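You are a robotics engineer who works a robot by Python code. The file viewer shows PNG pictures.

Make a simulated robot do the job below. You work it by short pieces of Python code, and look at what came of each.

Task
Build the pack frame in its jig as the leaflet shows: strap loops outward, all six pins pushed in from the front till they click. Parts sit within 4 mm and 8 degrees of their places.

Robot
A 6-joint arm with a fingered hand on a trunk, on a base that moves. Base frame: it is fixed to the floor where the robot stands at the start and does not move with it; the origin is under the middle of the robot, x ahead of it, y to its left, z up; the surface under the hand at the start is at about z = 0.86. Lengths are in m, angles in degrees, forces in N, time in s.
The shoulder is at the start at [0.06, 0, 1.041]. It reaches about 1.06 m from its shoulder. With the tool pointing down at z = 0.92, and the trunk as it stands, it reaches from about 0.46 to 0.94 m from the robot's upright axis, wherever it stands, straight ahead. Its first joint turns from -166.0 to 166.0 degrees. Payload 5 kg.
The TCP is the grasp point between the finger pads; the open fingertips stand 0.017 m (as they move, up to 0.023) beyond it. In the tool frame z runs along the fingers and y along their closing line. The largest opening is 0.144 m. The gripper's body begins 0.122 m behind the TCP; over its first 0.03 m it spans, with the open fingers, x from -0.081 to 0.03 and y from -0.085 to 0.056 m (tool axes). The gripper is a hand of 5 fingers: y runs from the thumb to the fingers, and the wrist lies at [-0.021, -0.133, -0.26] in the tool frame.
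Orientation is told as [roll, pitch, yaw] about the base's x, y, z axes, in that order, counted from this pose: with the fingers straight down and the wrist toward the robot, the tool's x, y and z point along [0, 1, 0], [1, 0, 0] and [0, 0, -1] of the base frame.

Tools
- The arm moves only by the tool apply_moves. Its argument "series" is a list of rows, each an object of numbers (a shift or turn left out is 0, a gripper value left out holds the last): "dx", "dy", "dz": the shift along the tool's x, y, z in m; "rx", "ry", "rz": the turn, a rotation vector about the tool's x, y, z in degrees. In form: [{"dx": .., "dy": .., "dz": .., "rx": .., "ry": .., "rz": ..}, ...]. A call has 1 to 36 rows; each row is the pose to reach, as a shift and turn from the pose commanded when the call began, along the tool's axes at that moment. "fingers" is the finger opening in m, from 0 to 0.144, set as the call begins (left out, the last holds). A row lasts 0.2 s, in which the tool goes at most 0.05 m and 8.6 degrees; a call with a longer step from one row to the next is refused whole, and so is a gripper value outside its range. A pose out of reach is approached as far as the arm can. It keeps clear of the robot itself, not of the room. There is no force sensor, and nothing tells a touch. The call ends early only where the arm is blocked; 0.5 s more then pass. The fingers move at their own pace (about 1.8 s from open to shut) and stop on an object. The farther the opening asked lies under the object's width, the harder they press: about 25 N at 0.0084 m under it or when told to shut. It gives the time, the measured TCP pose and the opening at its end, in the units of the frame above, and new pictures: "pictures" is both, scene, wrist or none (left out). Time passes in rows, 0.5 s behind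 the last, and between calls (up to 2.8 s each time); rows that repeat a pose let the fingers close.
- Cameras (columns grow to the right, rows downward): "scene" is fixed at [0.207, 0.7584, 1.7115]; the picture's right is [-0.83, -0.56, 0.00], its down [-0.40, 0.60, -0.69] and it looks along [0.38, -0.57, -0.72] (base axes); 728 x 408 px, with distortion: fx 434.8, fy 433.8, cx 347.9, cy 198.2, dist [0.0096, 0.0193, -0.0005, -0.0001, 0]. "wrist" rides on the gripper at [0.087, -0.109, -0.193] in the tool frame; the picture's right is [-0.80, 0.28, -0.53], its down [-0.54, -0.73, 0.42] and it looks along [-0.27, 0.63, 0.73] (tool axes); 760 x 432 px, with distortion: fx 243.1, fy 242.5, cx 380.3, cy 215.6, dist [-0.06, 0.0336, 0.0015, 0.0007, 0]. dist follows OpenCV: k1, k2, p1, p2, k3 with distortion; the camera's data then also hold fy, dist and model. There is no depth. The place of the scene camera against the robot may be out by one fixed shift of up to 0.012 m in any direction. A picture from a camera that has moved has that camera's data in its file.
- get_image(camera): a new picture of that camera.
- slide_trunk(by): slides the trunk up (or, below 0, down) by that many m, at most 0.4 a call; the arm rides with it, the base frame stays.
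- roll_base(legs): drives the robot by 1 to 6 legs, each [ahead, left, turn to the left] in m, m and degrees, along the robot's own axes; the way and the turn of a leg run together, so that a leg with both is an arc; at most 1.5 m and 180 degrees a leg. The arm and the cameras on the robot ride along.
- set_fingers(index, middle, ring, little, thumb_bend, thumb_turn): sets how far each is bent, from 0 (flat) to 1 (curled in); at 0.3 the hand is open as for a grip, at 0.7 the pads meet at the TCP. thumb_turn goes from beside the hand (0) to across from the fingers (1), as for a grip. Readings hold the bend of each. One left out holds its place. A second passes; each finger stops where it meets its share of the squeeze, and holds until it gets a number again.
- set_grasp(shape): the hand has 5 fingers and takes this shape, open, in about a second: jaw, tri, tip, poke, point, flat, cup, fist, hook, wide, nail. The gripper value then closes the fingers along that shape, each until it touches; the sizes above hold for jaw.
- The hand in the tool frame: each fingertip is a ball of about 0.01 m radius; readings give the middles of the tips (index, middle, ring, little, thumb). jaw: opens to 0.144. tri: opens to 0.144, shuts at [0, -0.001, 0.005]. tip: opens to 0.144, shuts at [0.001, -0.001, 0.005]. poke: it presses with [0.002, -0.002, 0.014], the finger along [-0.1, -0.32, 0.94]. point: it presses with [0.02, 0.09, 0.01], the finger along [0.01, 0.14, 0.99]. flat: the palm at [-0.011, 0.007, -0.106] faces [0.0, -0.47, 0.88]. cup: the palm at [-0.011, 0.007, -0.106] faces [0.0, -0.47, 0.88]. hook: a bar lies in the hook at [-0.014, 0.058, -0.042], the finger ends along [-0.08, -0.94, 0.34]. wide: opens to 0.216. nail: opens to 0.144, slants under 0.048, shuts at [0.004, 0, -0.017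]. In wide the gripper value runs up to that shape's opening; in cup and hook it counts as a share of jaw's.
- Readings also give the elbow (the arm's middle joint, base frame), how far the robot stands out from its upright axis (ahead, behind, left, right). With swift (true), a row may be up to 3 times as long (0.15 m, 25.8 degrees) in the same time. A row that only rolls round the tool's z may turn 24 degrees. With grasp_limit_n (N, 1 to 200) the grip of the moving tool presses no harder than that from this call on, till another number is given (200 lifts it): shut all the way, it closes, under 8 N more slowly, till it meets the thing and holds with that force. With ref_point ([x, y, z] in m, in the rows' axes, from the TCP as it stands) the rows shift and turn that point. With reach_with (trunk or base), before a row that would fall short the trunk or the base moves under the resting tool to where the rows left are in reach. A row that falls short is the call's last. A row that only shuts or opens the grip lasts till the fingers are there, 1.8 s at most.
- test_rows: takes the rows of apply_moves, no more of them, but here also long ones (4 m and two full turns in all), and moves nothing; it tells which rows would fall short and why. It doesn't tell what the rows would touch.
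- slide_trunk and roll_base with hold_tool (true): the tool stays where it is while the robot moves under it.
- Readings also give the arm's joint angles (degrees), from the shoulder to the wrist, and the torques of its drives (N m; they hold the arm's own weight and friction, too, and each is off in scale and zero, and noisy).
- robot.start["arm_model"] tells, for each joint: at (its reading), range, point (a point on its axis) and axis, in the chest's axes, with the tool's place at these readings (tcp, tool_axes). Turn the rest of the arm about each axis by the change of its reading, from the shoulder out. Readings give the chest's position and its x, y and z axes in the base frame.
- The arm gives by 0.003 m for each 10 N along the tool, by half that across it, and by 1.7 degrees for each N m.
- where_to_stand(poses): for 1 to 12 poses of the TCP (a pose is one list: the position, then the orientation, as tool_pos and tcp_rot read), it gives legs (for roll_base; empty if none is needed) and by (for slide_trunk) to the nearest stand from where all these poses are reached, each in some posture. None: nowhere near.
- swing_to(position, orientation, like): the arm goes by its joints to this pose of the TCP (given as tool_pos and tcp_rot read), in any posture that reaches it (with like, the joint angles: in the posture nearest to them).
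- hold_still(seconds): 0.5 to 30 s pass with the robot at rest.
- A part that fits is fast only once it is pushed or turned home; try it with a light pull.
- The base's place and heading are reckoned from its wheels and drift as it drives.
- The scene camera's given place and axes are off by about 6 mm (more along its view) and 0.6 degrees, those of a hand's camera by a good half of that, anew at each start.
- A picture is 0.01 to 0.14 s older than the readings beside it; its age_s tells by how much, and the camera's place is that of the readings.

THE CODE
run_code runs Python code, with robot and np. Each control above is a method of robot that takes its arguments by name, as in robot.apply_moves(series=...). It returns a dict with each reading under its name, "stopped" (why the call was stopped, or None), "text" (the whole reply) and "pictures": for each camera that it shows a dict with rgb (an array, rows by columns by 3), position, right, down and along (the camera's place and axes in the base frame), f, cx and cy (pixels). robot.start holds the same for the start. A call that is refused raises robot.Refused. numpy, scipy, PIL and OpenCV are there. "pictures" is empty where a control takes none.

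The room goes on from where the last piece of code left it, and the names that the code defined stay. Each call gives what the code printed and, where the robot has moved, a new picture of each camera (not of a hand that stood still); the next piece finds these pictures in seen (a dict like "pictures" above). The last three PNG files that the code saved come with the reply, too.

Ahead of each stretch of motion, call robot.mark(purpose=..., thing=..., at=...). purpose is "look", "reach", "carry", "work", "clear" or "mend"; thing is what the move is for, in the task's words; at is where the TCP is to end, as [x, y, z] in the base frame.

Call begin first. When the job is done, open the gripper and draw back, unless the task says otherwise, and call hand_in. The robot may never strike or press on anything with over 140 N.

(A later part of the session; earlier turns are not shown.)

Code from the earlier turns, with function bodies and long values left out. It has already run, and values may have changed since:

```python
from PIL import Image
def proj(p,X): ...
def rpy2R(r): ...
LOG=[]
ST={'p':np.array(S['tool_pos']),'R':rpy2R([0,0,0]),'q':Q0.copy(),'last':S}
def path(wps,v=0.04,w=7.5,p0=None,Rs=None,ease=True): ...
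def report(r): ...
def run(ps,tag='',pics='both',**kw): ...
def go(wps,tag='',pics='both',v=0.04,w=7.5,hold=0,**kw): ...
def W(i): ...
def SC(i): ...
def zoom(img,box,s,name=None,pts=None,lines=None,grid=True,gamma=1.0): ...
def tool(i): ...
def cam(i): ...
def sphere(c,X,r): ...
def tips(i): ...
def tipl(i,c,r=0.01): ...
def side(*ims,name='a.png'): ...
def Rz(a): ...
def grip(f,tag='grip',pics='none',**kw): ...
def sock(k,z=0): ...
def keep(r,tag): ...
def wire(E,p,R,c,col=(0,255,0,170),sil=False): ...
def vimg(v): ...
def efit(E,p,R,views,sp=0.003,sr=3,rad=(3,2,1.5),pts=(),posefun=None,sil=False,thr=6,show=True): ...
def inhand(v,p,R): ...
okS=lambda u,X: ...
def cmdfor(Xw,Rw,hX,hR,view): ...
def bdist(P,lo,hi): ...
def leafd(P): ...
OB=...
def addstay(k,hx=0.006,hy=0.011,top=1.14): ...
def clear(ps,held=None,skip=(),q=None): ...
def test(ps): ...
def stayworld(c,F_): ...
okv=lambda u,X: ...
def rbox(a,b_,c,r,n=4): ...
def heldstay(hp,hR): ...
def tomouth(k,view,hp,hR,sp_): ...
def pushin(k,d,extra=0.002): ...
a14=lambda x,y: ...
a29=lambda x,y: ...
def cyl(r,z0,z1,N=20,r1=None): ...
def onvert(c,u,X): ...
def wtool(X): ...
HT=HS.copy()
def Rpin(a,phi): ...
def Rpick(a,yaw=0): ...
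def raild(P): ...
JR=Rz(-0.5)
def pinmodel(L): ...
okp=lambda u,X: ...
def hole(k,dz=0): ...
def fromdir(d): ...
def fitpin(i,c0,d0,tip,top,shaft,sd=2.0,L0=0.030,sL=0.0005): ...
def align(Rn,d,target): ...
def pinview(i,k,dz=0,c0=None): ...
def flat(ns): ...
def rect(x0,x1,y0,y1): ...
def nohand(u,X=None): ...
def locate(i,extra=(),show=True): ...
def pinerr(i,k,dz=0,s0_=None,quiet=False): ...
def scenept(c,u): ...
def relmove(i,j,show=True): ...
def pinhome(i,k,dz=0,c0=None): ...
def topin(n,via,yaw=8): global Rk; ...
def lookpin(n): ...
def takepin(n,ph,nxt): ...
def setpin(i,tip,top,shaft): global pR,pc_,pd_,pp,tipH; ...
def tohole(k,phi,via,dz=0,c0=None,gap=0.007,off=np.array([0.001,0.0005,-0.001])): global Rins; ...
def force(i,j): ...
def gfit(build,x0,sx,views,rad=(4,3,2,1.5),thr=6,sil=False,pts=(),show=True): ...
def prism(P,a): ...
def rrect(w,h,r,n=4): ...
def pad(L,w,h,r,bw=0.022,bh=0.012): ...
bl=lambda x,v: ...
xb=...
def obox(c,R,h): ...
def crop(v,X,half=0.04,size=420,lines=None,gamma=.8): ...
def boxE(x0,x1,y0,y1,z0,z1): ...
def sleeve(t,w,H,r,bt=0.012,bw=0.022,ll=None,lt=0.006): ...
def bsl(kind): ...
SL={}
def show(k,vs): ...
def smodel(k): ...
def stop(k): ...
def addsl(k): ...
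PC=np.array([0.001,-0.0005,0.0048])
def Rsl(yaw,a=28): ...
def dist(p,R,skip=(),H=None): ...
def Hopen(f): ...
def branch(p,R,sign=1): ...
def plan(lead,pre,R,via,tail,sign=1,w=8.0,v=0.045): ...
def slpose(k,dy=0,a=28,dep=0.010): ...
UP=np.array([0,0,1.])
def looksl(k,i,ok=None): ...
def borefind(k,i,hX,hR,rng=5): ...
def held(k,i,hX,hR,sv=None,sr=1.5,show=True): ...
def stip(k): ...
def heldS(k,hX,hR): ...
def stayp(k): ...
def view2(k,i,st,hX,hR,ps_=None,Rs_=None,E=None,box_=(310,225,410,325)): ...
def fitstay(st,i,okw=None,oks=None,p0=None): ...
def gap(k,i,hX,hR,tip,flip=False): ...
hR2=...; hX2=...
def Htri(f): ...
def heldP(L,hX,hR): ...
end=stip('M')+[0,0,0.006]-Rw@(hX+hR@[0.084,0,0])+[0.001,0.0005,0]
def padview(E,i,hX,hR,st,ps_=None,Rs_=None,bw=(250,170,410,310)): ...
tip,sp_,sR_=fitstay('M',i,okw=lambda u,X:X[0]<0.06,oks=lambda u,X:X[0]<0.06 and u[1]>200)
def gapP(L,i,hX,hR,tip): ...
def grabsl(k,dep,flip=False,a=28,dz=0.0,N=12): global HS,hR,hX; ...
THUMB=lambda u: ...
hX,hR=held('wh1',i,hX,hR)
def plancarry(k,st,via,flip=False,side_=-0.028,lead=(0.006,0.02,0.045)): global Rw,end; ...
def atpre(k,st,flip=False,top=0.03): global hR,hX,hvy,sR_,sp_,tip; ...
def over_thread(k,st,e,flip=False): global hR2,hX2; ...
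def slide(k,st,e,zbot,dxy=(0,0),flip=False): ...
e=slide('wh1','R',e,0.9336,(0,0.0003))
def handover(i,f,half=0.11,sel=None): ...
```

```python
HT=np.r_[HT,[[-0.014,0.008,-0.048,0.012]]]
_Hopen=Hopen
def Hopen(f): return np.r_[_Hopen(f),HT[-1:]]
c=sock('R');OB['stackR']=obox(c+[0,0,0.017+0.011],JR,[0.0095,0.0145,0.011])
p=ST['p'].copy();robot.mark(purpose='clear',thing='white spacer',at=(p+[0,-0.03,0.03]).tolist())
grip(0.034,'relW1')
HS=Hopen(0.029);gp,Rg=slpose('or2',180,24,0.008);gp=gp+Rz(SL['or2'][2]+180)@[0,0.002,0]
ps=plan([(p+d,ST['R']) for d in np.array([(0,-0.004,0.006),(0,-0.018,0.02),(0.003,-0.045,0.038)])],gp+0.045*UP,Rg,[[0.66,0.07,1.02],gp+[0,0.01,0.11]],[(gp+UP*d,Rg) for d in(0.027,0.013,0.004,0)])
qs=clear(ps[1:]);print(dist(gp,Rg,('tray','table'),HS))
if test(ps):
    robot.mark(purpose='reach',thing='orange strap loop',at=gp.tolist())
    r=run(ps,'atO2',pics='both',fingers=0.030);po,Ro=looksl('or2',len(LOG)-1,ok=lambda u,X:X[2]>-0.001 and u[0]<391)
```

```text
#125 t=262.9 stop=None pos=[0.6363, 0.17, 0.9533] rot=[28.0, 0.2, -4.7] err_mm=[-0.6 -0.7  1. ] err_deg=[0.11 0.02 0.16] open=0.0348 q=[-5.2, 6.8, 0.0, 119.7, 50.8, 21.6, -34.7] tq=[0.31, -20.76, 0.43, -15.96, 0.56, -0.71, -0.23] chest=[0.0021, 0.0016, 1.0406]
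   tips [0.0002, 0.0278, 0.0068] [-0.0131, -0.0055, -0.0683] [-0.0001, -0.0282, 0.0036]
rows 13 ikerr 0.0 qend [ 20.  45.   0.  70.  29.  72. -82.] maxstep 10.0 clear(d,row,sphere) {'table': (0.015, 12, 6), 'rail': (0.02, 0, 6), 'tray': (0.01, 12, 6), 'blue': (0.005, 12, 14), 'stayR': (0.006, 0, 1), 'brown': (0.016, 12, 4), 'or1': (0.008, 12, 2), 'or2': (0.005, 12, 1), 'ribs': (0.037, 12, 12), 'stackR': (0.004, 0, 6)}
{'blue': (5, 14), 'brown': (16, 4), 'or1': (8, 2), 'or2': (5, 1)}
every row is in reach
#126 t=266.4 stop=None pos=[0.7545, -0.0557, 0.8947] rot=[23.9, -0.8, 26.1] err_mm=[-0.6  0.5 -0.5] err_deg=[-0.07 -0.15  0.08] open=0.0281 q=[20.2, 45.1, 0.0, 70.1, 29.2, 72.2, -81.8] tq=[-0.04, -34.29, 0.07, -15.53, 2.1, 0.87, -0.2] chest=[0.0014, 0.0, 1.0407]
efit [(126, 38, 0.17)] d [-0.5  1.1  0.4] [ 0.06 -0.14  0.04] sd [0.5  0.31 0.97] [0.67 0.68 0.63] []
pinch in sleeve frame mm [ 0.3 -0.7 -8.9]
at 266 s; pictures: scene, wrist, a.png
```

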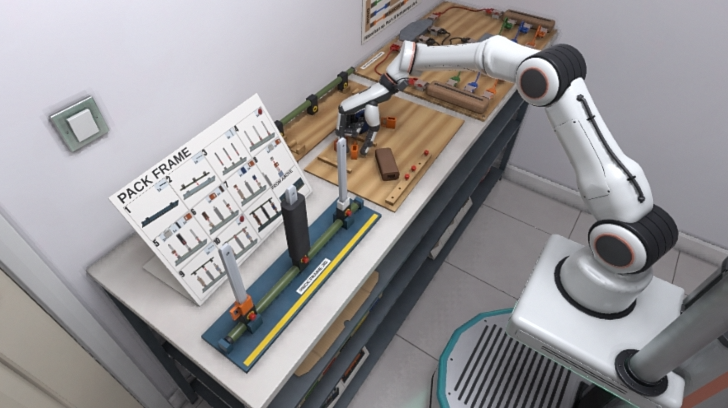

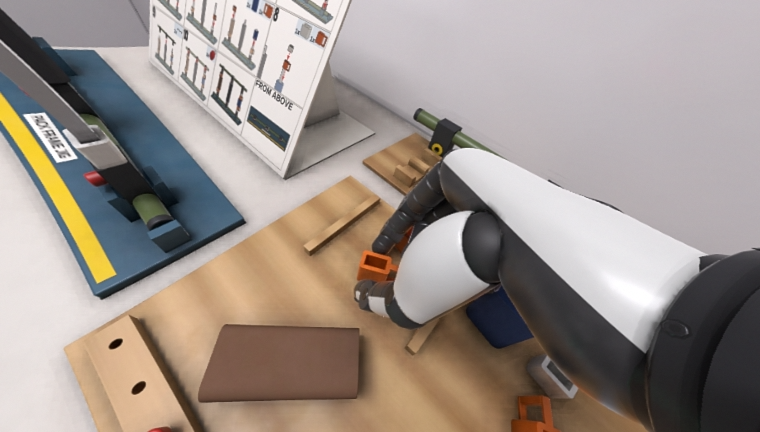

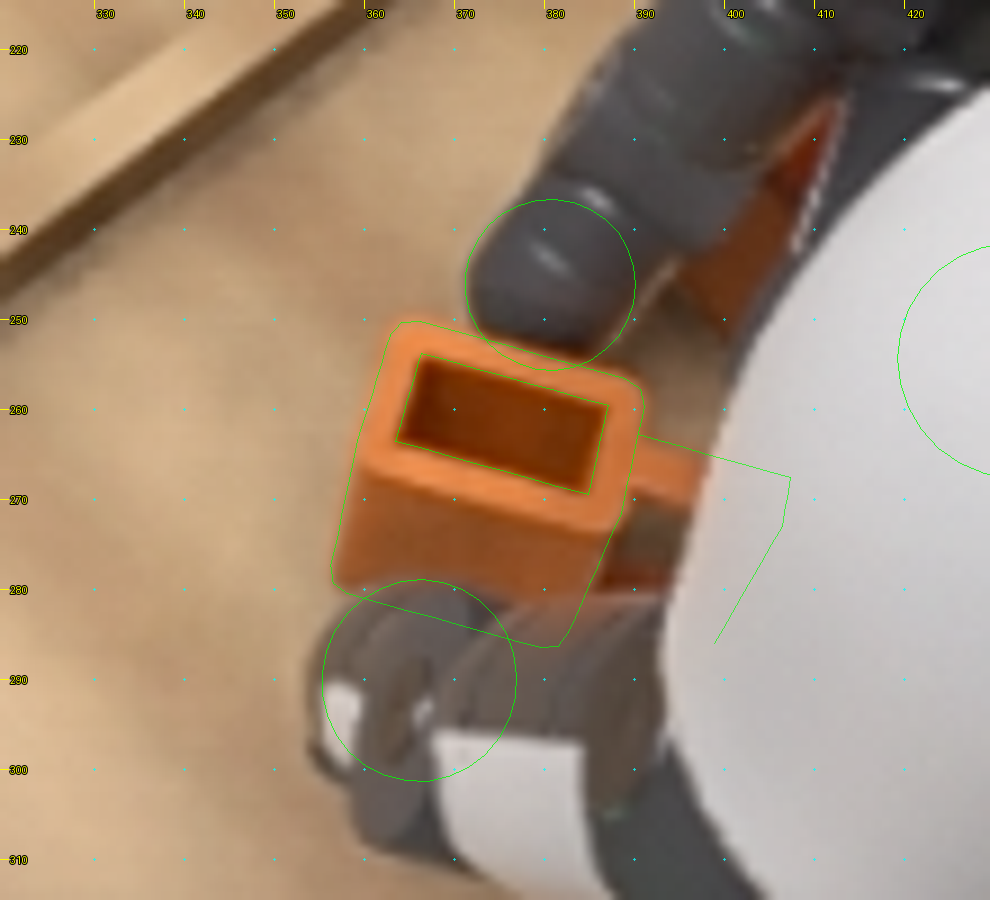

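```python
hvy=260;grabsl('or2',0.009,True,24)
r=LOG[-1]['r'];Image.open('a.png').save('b.png')
if 0.013<r['opening']<0.02:
    ps=plancarry('or2','R',[ST['p']+[-0.01,0.01,0.24],[0.65,0.04,1.19]],True)
    if ps:
        robot.mark(purpose='carry',thing='orange strap loop',at=end.tolist())
        r=run(ps,'preO2',pics='both');e=atpre('or2','R',True)
```

```text
#127 t=268.3 stop=None pos=[0.7548, -0.0564, 0.8953] rot=[23.9, -0.8, 26.1] err_mm=[-0.3 -0.2  0.1] err_deg=[-0.07 -0.15  0.08] open=0.015 q=[20.1, 45.0, 0.0, 70.1, 29.3, 72.2, -81.7] tq=[-0.01, -33.77, 0.32, -15.71, 2.12, 0.97, -0.2] chest=[0.0014, 0.0, 1.0408]
[0.0012, 0.016, 0.0059] [0.0001, -0.0192, 0.0043]
efit [(127, 40, 0.18)] d [ 0.   0.1 -0.1] [-0.61 -0.05 -0.23] sd [0.27 0.35 0.56] [1.26 1.33 1.08] []
shift [0.75 1.  ] pinch in sleeve mm [-0.6 -1.  -9.1] tilt vs nominal [ -1.   -6.1 179.8]
rows 15 ikerr 0.0 qend [-4. -3.  0. 98.  5. 53. -6.] maxstep 10.0 clear(d,row,sphere) {'table': (0.01, 0, 28), 'tray': (0.005, 0, 28), 'blue': (0.008, 0, 14), 'stayR': (0.009, 14, 28), 'brown': (0.023, 0, 4), 'or1': (0.014, 0, 2), 'ribs': (0.028, 0, 31)}
every row is in reach
#128 t=272.4 stop=None pos=[0.6339, 0.1444, 1.1735] rot=[24.4, 0.0, -4.4] err_mm=[-0.5  0.7  0.7] err_deg=[0.33 0.02 0.14] open=0.015 q=[-3.6, -3.1, 0.0, 97.7, 5.8, 53.2, -6.7] tq=[-0.06, -18.35, 0.66, -17.79, 0.84, -1.91, -0.28] chest=[-0.0002, 0.0011, 1.0407]
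efit [(128, 220, 0.14)] d [-0.4  0.7  0.4] [0.14 0.06 0.02] sd [0.6  0.63 0.77] [0.09 0.11 0.03] []
efit [(128, 42, 0.12)] d [ 0.2  0.1 -0.1] [-0.49  0.22 -0.09] sd [0.27 0.34 0.55] [1.25 1.1  1.04] []
shift [0.25 0.25] pinch in sleeve mm [-0.6 -1.2 -9.3] tilt vs nominal [ -1.8  -6.4 179.7]
gfit [(128, 19, 0.16), ('S128', 29, 0.13)] 
  x [0.0029 0.0007 0.    ] sd [0.0003 0.0003 0.0003]
bore-tip mm [ -1.2 -28.4   7. ] turn [ 0.4 -0.5  0. ]
at 272 s; pictures: scene, wrist, b.png, a.png
```

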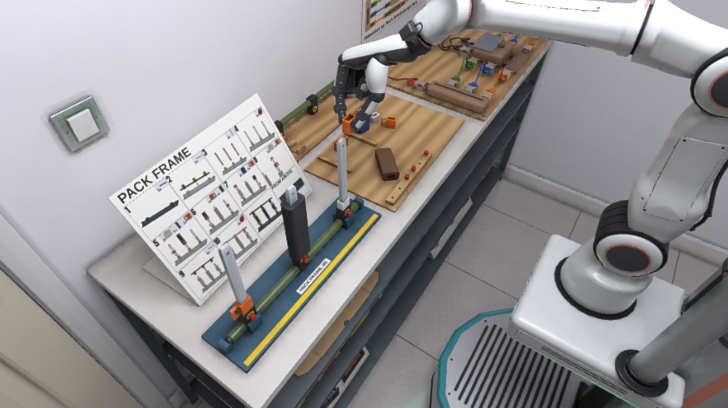

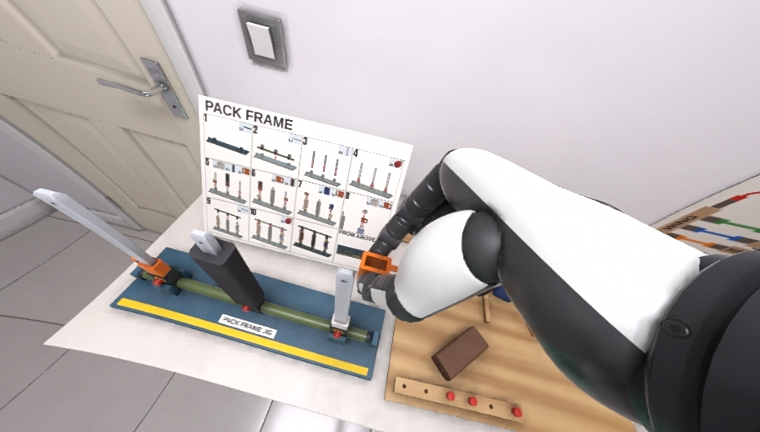

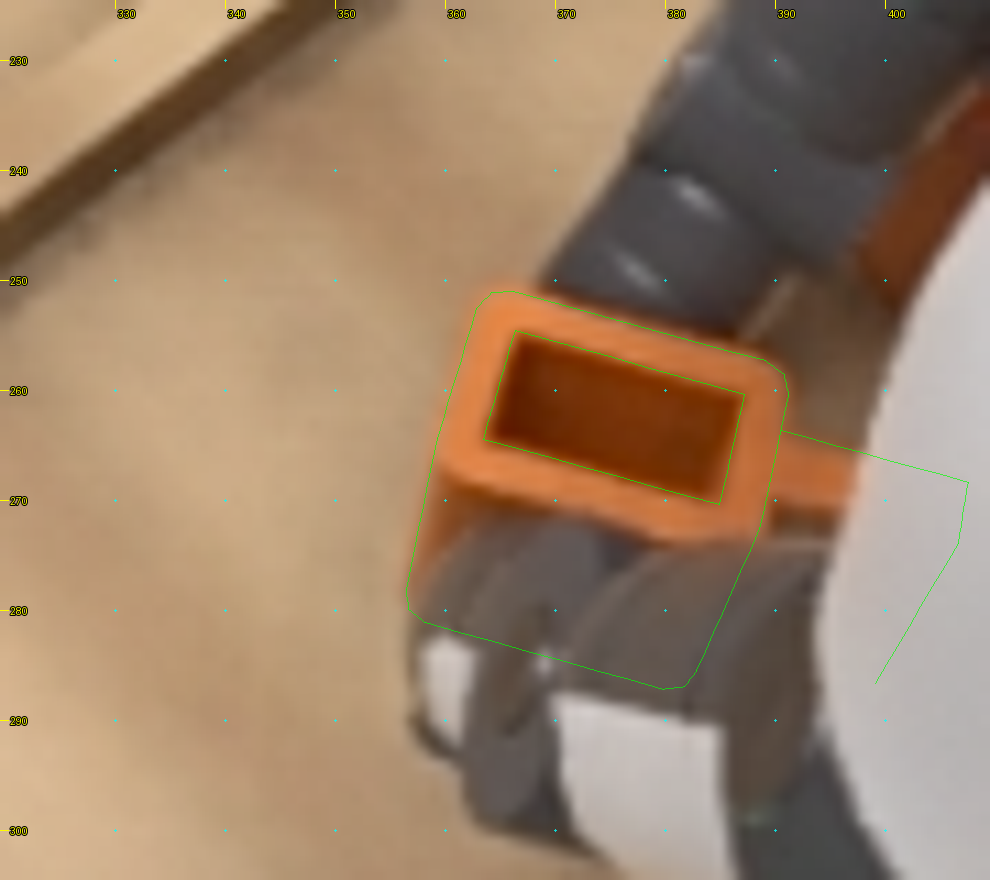

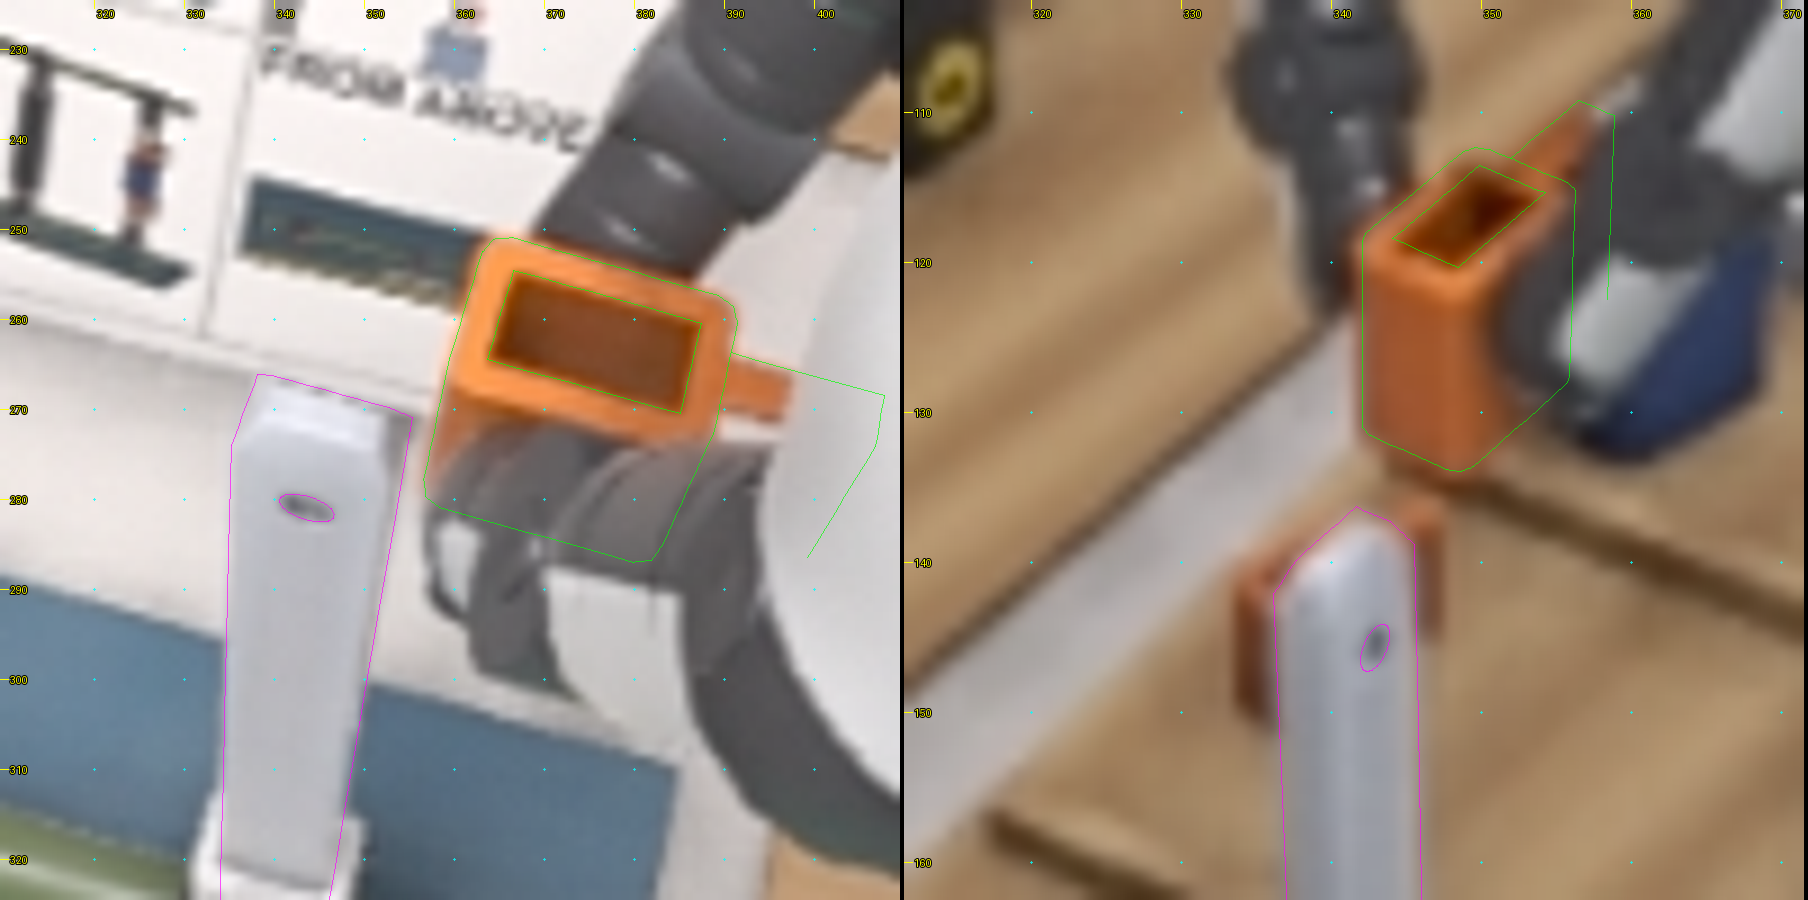

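```python
e=over_thread('or2','R',e,True)
if e is not None:
    Image.open('a.png').save('b.png')
    dxy=(sock('R')-tip)[:2]*0.8-0.7*(JR@e)[:2];print(dxy)
    e=slide('or2','R',e,0.9336+0.022,dxy,True)
```

```text
#129 t=273.7 stop=None pos=[0.6342, 0.1709, 1.1691] rot=[24.3, 0.1, -4.4] err_mm=[-1.7 -1.1  1.3] err_deg=[0.24 0.12 0.14] open=0.015 q=[-7.3, -2.7, 0.0, 97.9, 3.3, 51.2, -1.4] tq=[0.37, -18.91, 0.33, -18.13, 0.7, -1.98, -0.28] chest=[-0.0002, 0.0011, 1.0407]
bore-tip mm [-1.7 -0.7  2.7] turn [ 0.3 -0.4  0. ]
at 274 s; pictures: scene, wrist, a.png
```

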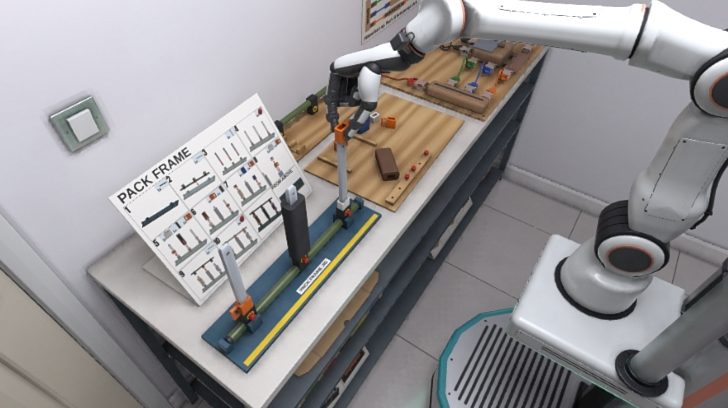

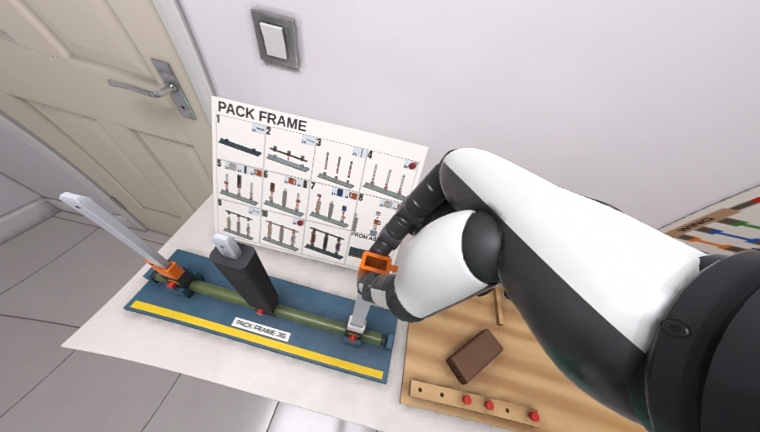

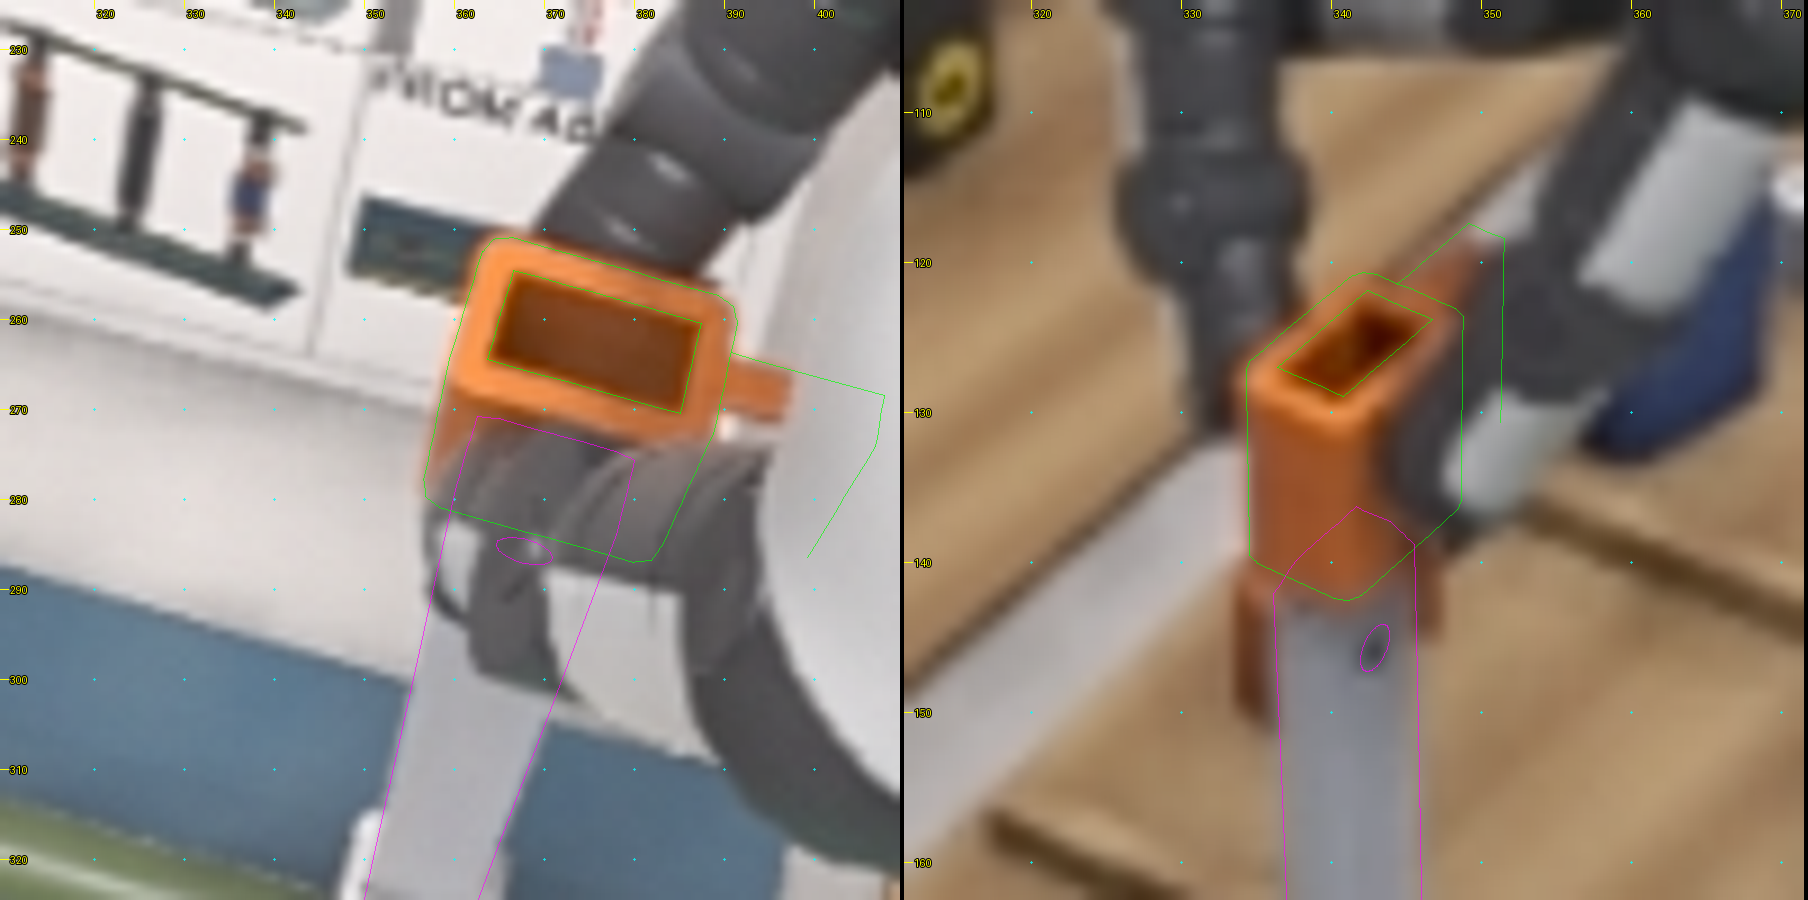

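```python
def thread(k,st,e,flip=False,g=0.7):
    global hX2,hR2
    i0=len(LOG)-1;p=ST['p'].copy()-JR@[e[0]*g,e[1]*g,0]
    go([(p+[0,0,-min(e[2],0.002)],None,0.003),(p+[0,0,-e[2]-0.007],None,0.004),(p+[0,0,-e[2]-0.017],None,0.007)],'on'+k,pics='both');i=len(LOG)-1
    F=force(i,i0)[0];print('F',F.round(1));locate(i,show=False);hX2,hR2=held(k,i,hX,hR);e=gap(k,i,hX2,hR2,tip,flip);view2(k,i,st,hX2,hR2,sp_,sR_)
    return e if e[2]<-0.012 and abs(F[2])<4 else None
def over_thread(k,st,e,flip=False):
    p=ST['p'].copy();d=-JR@e
    go([(p+[d[0],d[1],-0.002],None,0.012),(p+[d[0],d[1],d[2]+0.002],None,0.004)],'over'+k,pics='both');i0=len(LOG)-1
    locate(i0,show=False);e=gap(k,i0,hX,hR,tip,flip)
    if np.abs(e[:2]).max()>0.0022: view2(k,i0,st,hX,hR,sp_,sR_);return None
    return thread(k,st,e,flip)
e=gap('or2',129,hX,hR,tip,True);e=thread('or2','R',e,True)
if e is not None:
    Image.open('a.png').save('b.png')
    dxy=(sock('R')-tip)[:2]*0.8-0.7*(JR@e)[:2];print(dxy)
    e=slide('or2','R',e,0.9336+0.022,dxy,True)
```

```text
bore-tip mm [-1.7 -0.7  2.7] turn [ 0.3 -0.4  0. ]
#130 t=275.3 stop=None pos=[0.6361, 0.1725, 1.1485] rot=[24.3, 0.0, -4.4] err_mm=[-1.   0.   0.4] err_deg=[0.23 0.02 0.14] open=0.015 q=[-7.2, -2.5, 0.0, 100.4, 5.2, 48.2, -1.8] tq=[-0.03, -18.91, 0.74, -17.66, 0.68, -1.96, -0.24] chest=[-0.0002, 0.0011, 1.0407]
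F [ 0.1  0.4 -0.5]
efit [(130, 42, 0.14)] d [ 0. -0. -0.] [-0.43  0.12 -0.25] sd [0.27 0.34 0.55] [1.25 1.09 1.07] []
shift [0. 0.] pinch in sleeve mm [-0.5 -1.1 -9.4] tilt vs nominal [ -2.6  -6.6 179.7]
bore-tip mm [ -0.3  -0.5 -17.1] turn [ 0.5 -0.9  0.1]
[-0.0021 -0.0002]
rows 11 ikerr 0.0 qend [ -7.   4.   0. 117.  29.  23. -14.] maxstep 4.0 clear(d,row,sphere) {'rail': (0.029, 10, 6), 'stackR': (0.009, 10, 6)}
every row is in reach
#131 t=277.9 stop=None pos=[0.6344, 0.1713, 0.9826] rot=[23.9, 0.2, -4.5] err_mm=[-0.5 -1.   0.5] err_deg=[-0.16  0.26  0.04] open=0.0151 q=[-7.4, 3.9, 0.0, 117.2, 28.4, 23.3, -14.1] tq=[-0.17, -20.33, 0.48, -16.65, 0.45, -1.8, -0.22] chest=[-0.0002, 0.0012, 1.0407]
bore-tip mm [ 1.3 -0.7  0.3] turn [ 0.1 -0.3 -0.1]
at 278 s; pictures: scene, wrist, b.png, a.png
```

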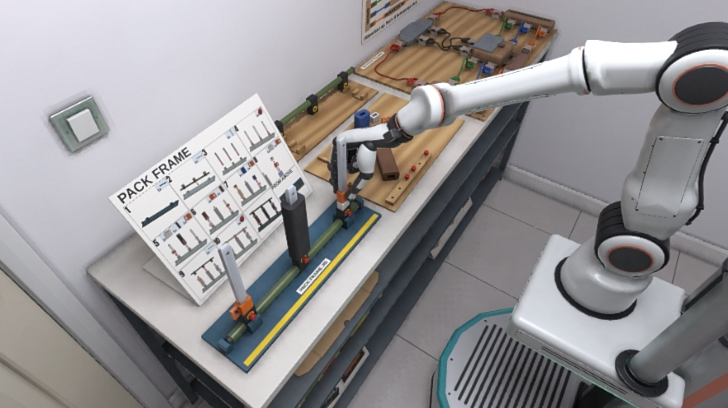

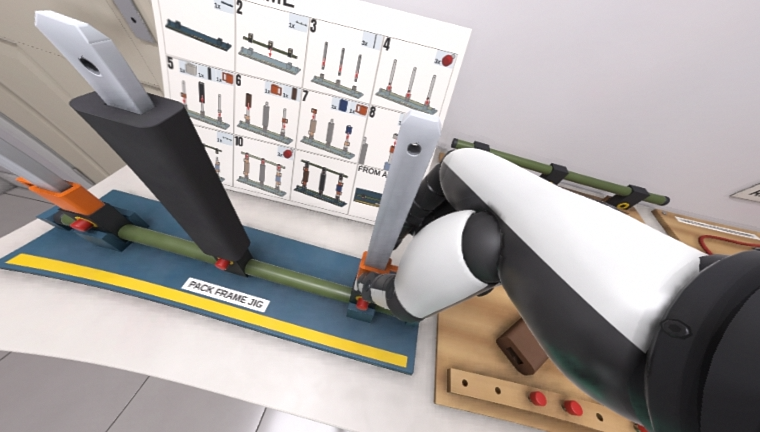

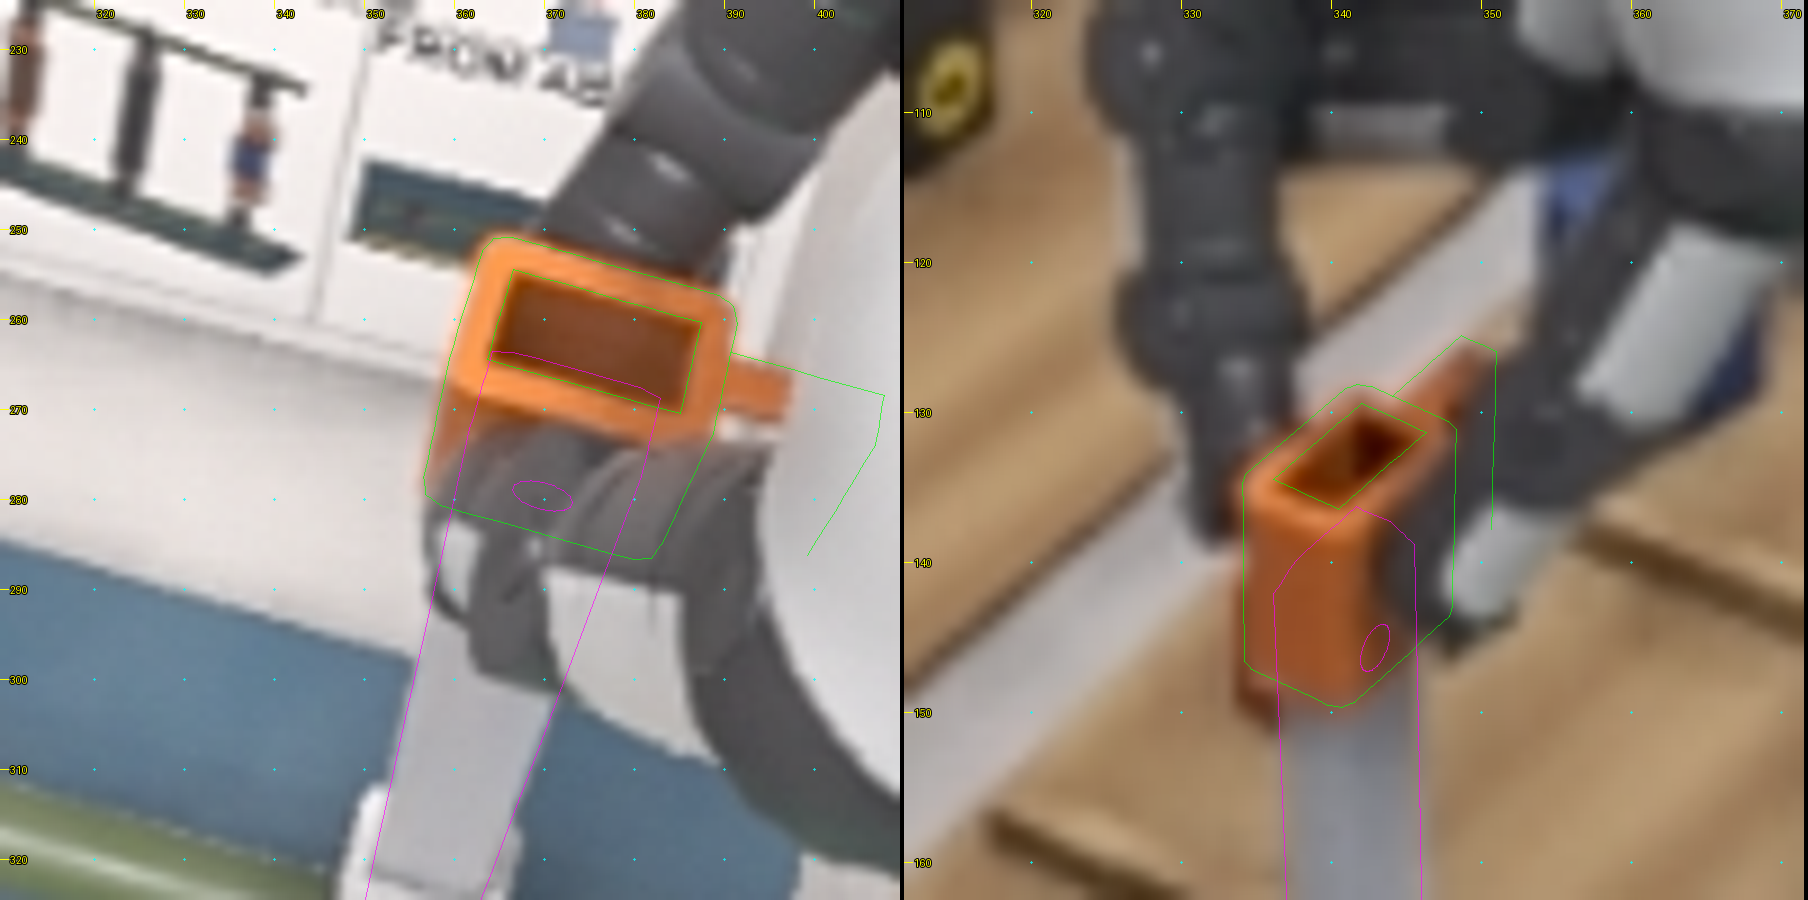

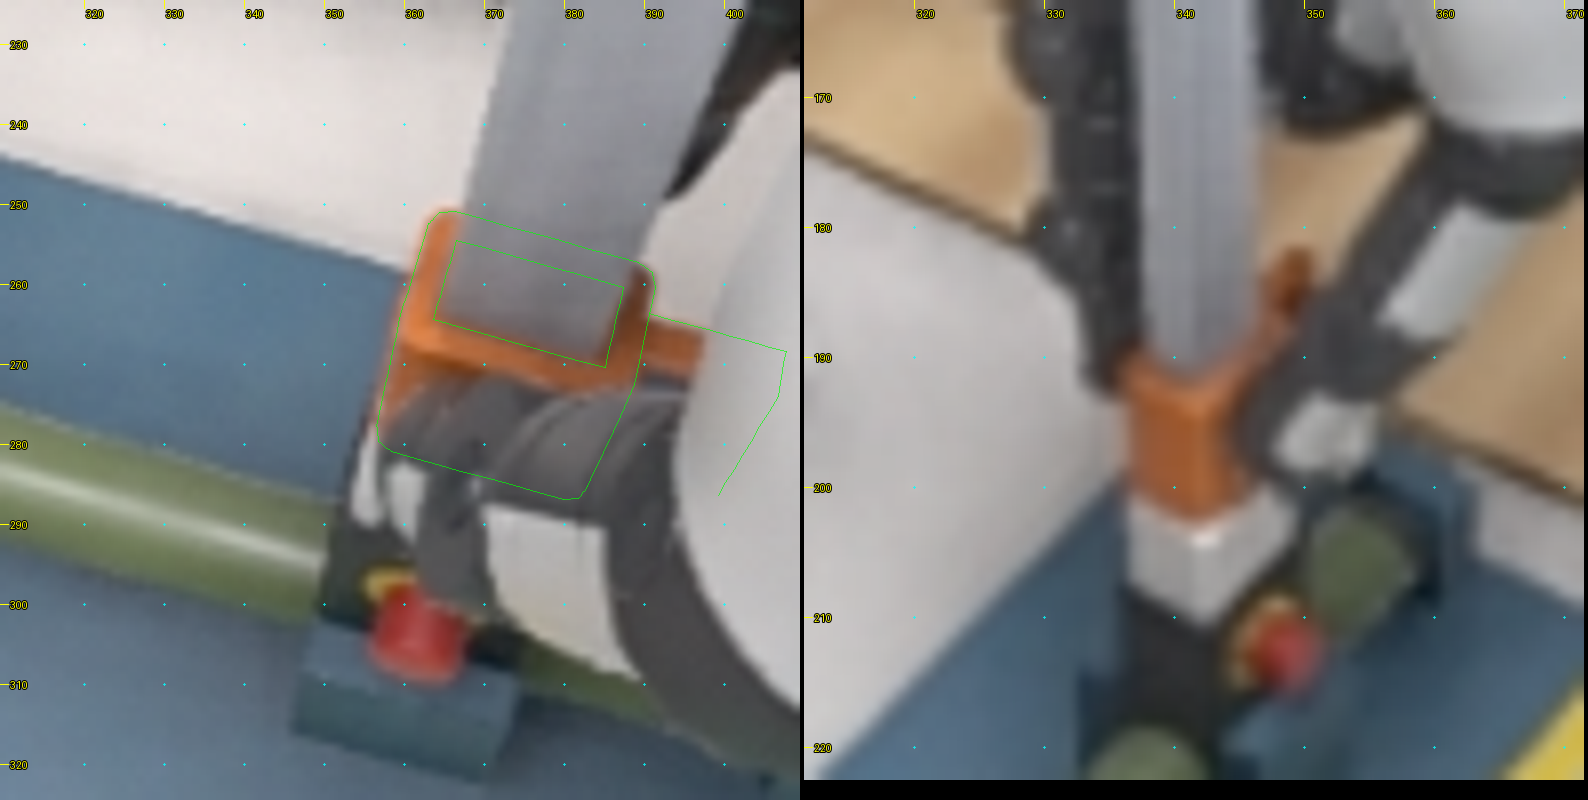

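```python
xb=gfit(bl,[xb[0],xb[1],xb[2],0.104,0.0482,0.0324,0.0088],[.002,.002,1,.0005,1e-5,1e-5,1e-5],[(126,nohand),(121,nohand),(118,nohand),('S121',None)],sil=True,rad=(3,2,1.5))
c=sock('R');OB['stackR']=obox(c+[0,-0.008,0.017+0.027],JR,[0.0095,0.023,0.027]);OB['brown']=obox([xb[0],xb[1],0.883],Rz(xb[2]),[xb[3]/2,0.024,0.0163])
p=ST['p'].copy();off=p+[0.004,-0.085,0.035];robot.mark(purpose='clear',thing='orange strap loop',at=off.tolist())
grip(0.032,'relO2')
r=go([(p+[0,-0.006,0.012],None,0.012),(p+[0,-0.03,0.03],None,0.025),(off,None,0.035)],'offO2',pics='none')
print(dist(ST['p'],ST['R'],(),Htri(0.14)))
r=robot.set_grasp(shape='tri');keep(r,'tri');report(r)
HS=Htri(0.061);Rg=rpy2R([0,0,xb[2]+90]);gp=np.array([xb[0],xb[1],0.8897])
ps=plan([],gp+0.05*UP,Rg,[gp+[0,0.02,0.13]],[(gp+UP*d,Rg) for d in(0.03,0.015,0.005,0)]);qs=clear(ps);HS=Htri(0.13);clear(ps[:6]);HS=Htri(0.061);test(ps)
```

```text
gfit [(126, 139, 0.23), (121, 67, 0.47), (118, 70, 0.5), ('S121', 38, 0.15)] 
  x [  0.6489  -0.0639 -46.2374   0.1036   0.0482   0.0324   0.0088] sd [0.0001 0.0001 0.0871 0.0001 0.     0.     0.    ]
#132 t=279.5 stop=None pos=[0.6344, 0.1713, 0.9826] rot=[23.9, 0.2, -4.5] err_mm=[-0.5 -1.   0.5] err_deg=[-0.16  0.26  0.04] open=0.0315 q=[-7.4, 3.9, 0.0, 117.2, 28.4, 23.3, -14.1] tq=[-0.62, -20.77, 0.89, -16.56, 0.42, -1.58, -0.17] chest=[-0.0001, 0.0012, 1.0407]
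   tips [-0.0001, 0.0258, 0.0062] [-0.0121, -0.0054, -0.07] [0.0001, -0.0269, 0.0036]
#133 t=281.0 stop=None pos=[0.6391, 0.087, 1.0179] rot=[24.2, 0.1, -4.5] err_mm=[ 0.2 -0.3  0.8] err_deg=[0.14 0.13 0.04] open=0.0314 q=[3.9, 1.7, 0.0, 114.5, 30.7, 35.0, -28.9] tq=[-0.83, -19.08, 1.06, -16.78, 0.86, -1.14, -0.16] chest=[-0.0002, 0.0009, 1.0407]
{}
#134 t=281.9 stop=None pos=[0.6393, 0.0873, 1.0179] rot=[24.0, 0.1, -4.5] err_mm=[0.4 0.  0.8] err_deg=[-0.06  0.15  0.04] open=0.1394 q=[3.7, 1.7, 0.0, 114.4, 30.4, 34.9, -28.6] tq=[-0.3, -20.28, 0.71, -16.9, 0.96, -1.14, -0.13] chest=[-0.0001, 0.0009, 1.0407]
rows 12 ikerr 0.0 qend [  19.   23.    0.  101.   32.   55. -107.] maxstep 12.0 clear(d,row,sphere) {'table': (0.009, 11, 8), 'tray': (0.003, 11, 8), 'brown': (0.006, 9, 1), 'pins': (0.021, 11, 7), 'ribs': (0.054, 11, 4)}
rows 6 ikerr 0.0 qend [ 17.  15.   0. 101.  28.  55. -89.] maxstep 12.0 clear(d,row,sphere) {'pins': (0.05, 5, 10)}
every row is in reach
at 282 s; pictures: scene, wrist
```

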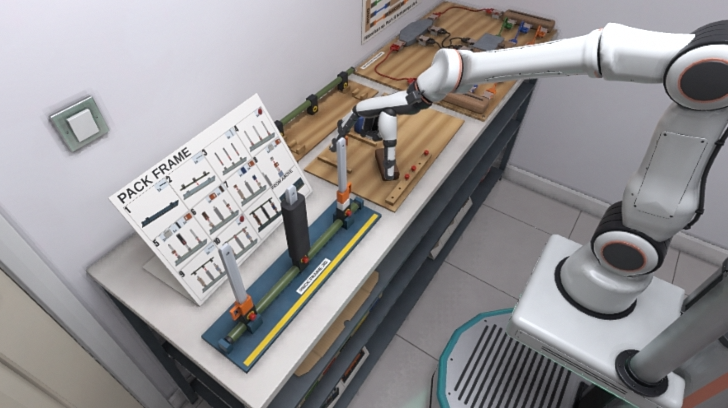

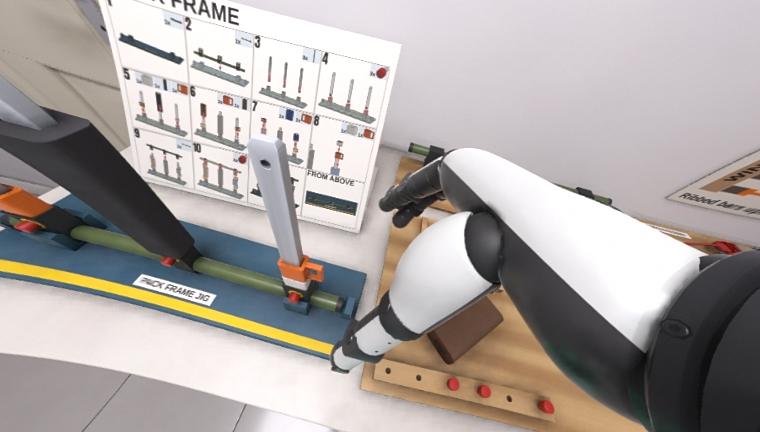

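```python
robot.mark(purpose='reach',thing='brown pad',at=gp.tolist())
r=run(ps,'atBrown',pics='both',fingers=0.062);i=len(LOG)-1
xb2=gfit(bl,[xb[0],xb[1],xb[2]+180,*xb[3:]],[.0012,.0012,.5,1e-5,1e-5,1e-5,1e-5],[(i,nohand)],sil=True,rad=(3,2,1.5));E,p_,R_=bl(xb2,0);t,R=tool(i);T_=np.array([(R_.T@(X-p_)*1e3).round(1) for X in np.array(tips(i))[[0,1,4]]]);print(T_)
zoom(W(i)['rgb'],(250,170,490,340),5,'b.png',gamma=.7,lines=tipl(i,cam(i))+wire(E,p_,R_,cam(i),sil=True))
hX0,hR0=R.T@(p_-t),R.T@R_;PADB=pad(0.104,0.0482,0.0324,0.0088,0.021,0.011)
if abs(T_[0,1]+T_[2,1])<6 and abs(T_[:,2].mean()-2)<3:
    r=run([(ST['p'],ST['R'])]*4,'gripBrown',pics='none',fingers=0.0,grasp_limit_n=18);print(r['fingertips'])
    if 0.04<r['opening']<0.052:
        robot.mark(purpose='carry',thing='brown pad',at=(stip('L')+[0,0,0.06]).tolist())
        p=ST['p'].copy();r=go([(p+[0,0,0.012],None,0.008),(p+[0,0,0.06],None,0.025)],'liftBrown',pics='both');i=len(LOG)-1;print(r['fingertips'])
        hX,hR=efit(PADB,hX0,hR0,[(i,nohand)],sp=0.001,sr=1.0,posefun=inhand,sil=True);print(hX,hX0)
        t,R=tool(i);u=proj(cam('S'),t).astype(int)
        side(zoom(W(i)['rgb'],(250,170,450,340),5,gamma=.7,lines=tipl(i,cam(i))+wire(PADB,t+R@hX,R@hR,cam(i),sil=True)),zoom(SC(i)['rgb'],(u[0]-45,u[1]-40,u[0]+45,u[1]+40),9,gamma=.8,lines=wire(PADB,t+R@hX,R@hR,cam('S'),sil=True)))
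```

```text
#135 t=284.8 stop=None pos=[0.6469, -0.0648, 0.8895] rot=[0.1, 0.0, 43.6] err_mm=[-2.  -0.9 -0.2] err_deg=[ 0.07  0.07 -0.16] open=0.0622 q=[18.9, 22.8, 0.0, 101.7, 32.3, 55.0, -107.5] tq=[0.26, -25.97, 0.88, -14.25, 1.68, 0.61, -0.12] chest=[0.0015, 0.0005, 1.0397]
gfit [(135, 37, 0.07)] 
  x [  0.6493  -0.0649 133.794    0.1036   0.0482   0.0324   0.0088] sd [0.0002 0.0002 0.3588 0.     0.     0.     0.    ]
[[ 13.8 -40.3   1.2]
 [ -9.9 -39.8   2.5]
 [  1.6  44.5   1.4]]
#136 t=287.3 stop=None pos=[0.6472, -0.0649, 0.8896] rot=[0.1, 0.0, 43.6] err_mm=[-1.7 -1.  -0.1] err_deg=[ 0.07  0.07 -0.16] open=0.0432 q=[18.9, 22.8, 0.0, 101.7, 32.3, 54.9, -107.5] tq=[-0.21, -25.67, 0.95, -15.32, 1.59, 0.67, -0.06] chest=[0.0015, 0.0005, 1.0397]
[[0.0123, 0.0314, 0.0062], [-0.0126, 0.0306, 0.0044], [-0.0347, -0.0072, -0.0929], [-0.052, -0.0084, -0.1006], [0.0002, -0.0312, 0.0033]]
#137 t=288.7 stop=None pos=[0.6473, -0.0645, 0.9509] rot=[0.1, 0.0, 43.6] err_mm=[-1.6 -0.6  1.2] err_deg=[ 0.07  0.07 -0.16] open=0.0432 q=[18.9, 18.5, 0.0, 98.4, 25.9, 61.4, -102.5] tq=[-0.47, -24.54, 0.39, -16.11, 1.64, 0.66, 0.0] chest=[0.0014, 0.0005, 1.0396]
[[0.0123, 0.0314, 0.0062], [-0.0126, 0.0306, 0.0044], [-0.0364, -0.0052, -0.0934], [-0.052, -0.0084, -0.1006], [0.0002, -0.0312, 0.0033]]
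efit [(137, 37, 0.05)] d [-0.3 -0.3  0.6] [ 0.09 -0.16 -0.37] sd [0.2  0.42 0.74] [0.98 0.72 0.48] []
[-0.0018  0.0005  0.0079] [-0.0015  0.0009  0.0073]
at 289 s; pictures: scene, wrist, b.png, a.png
```

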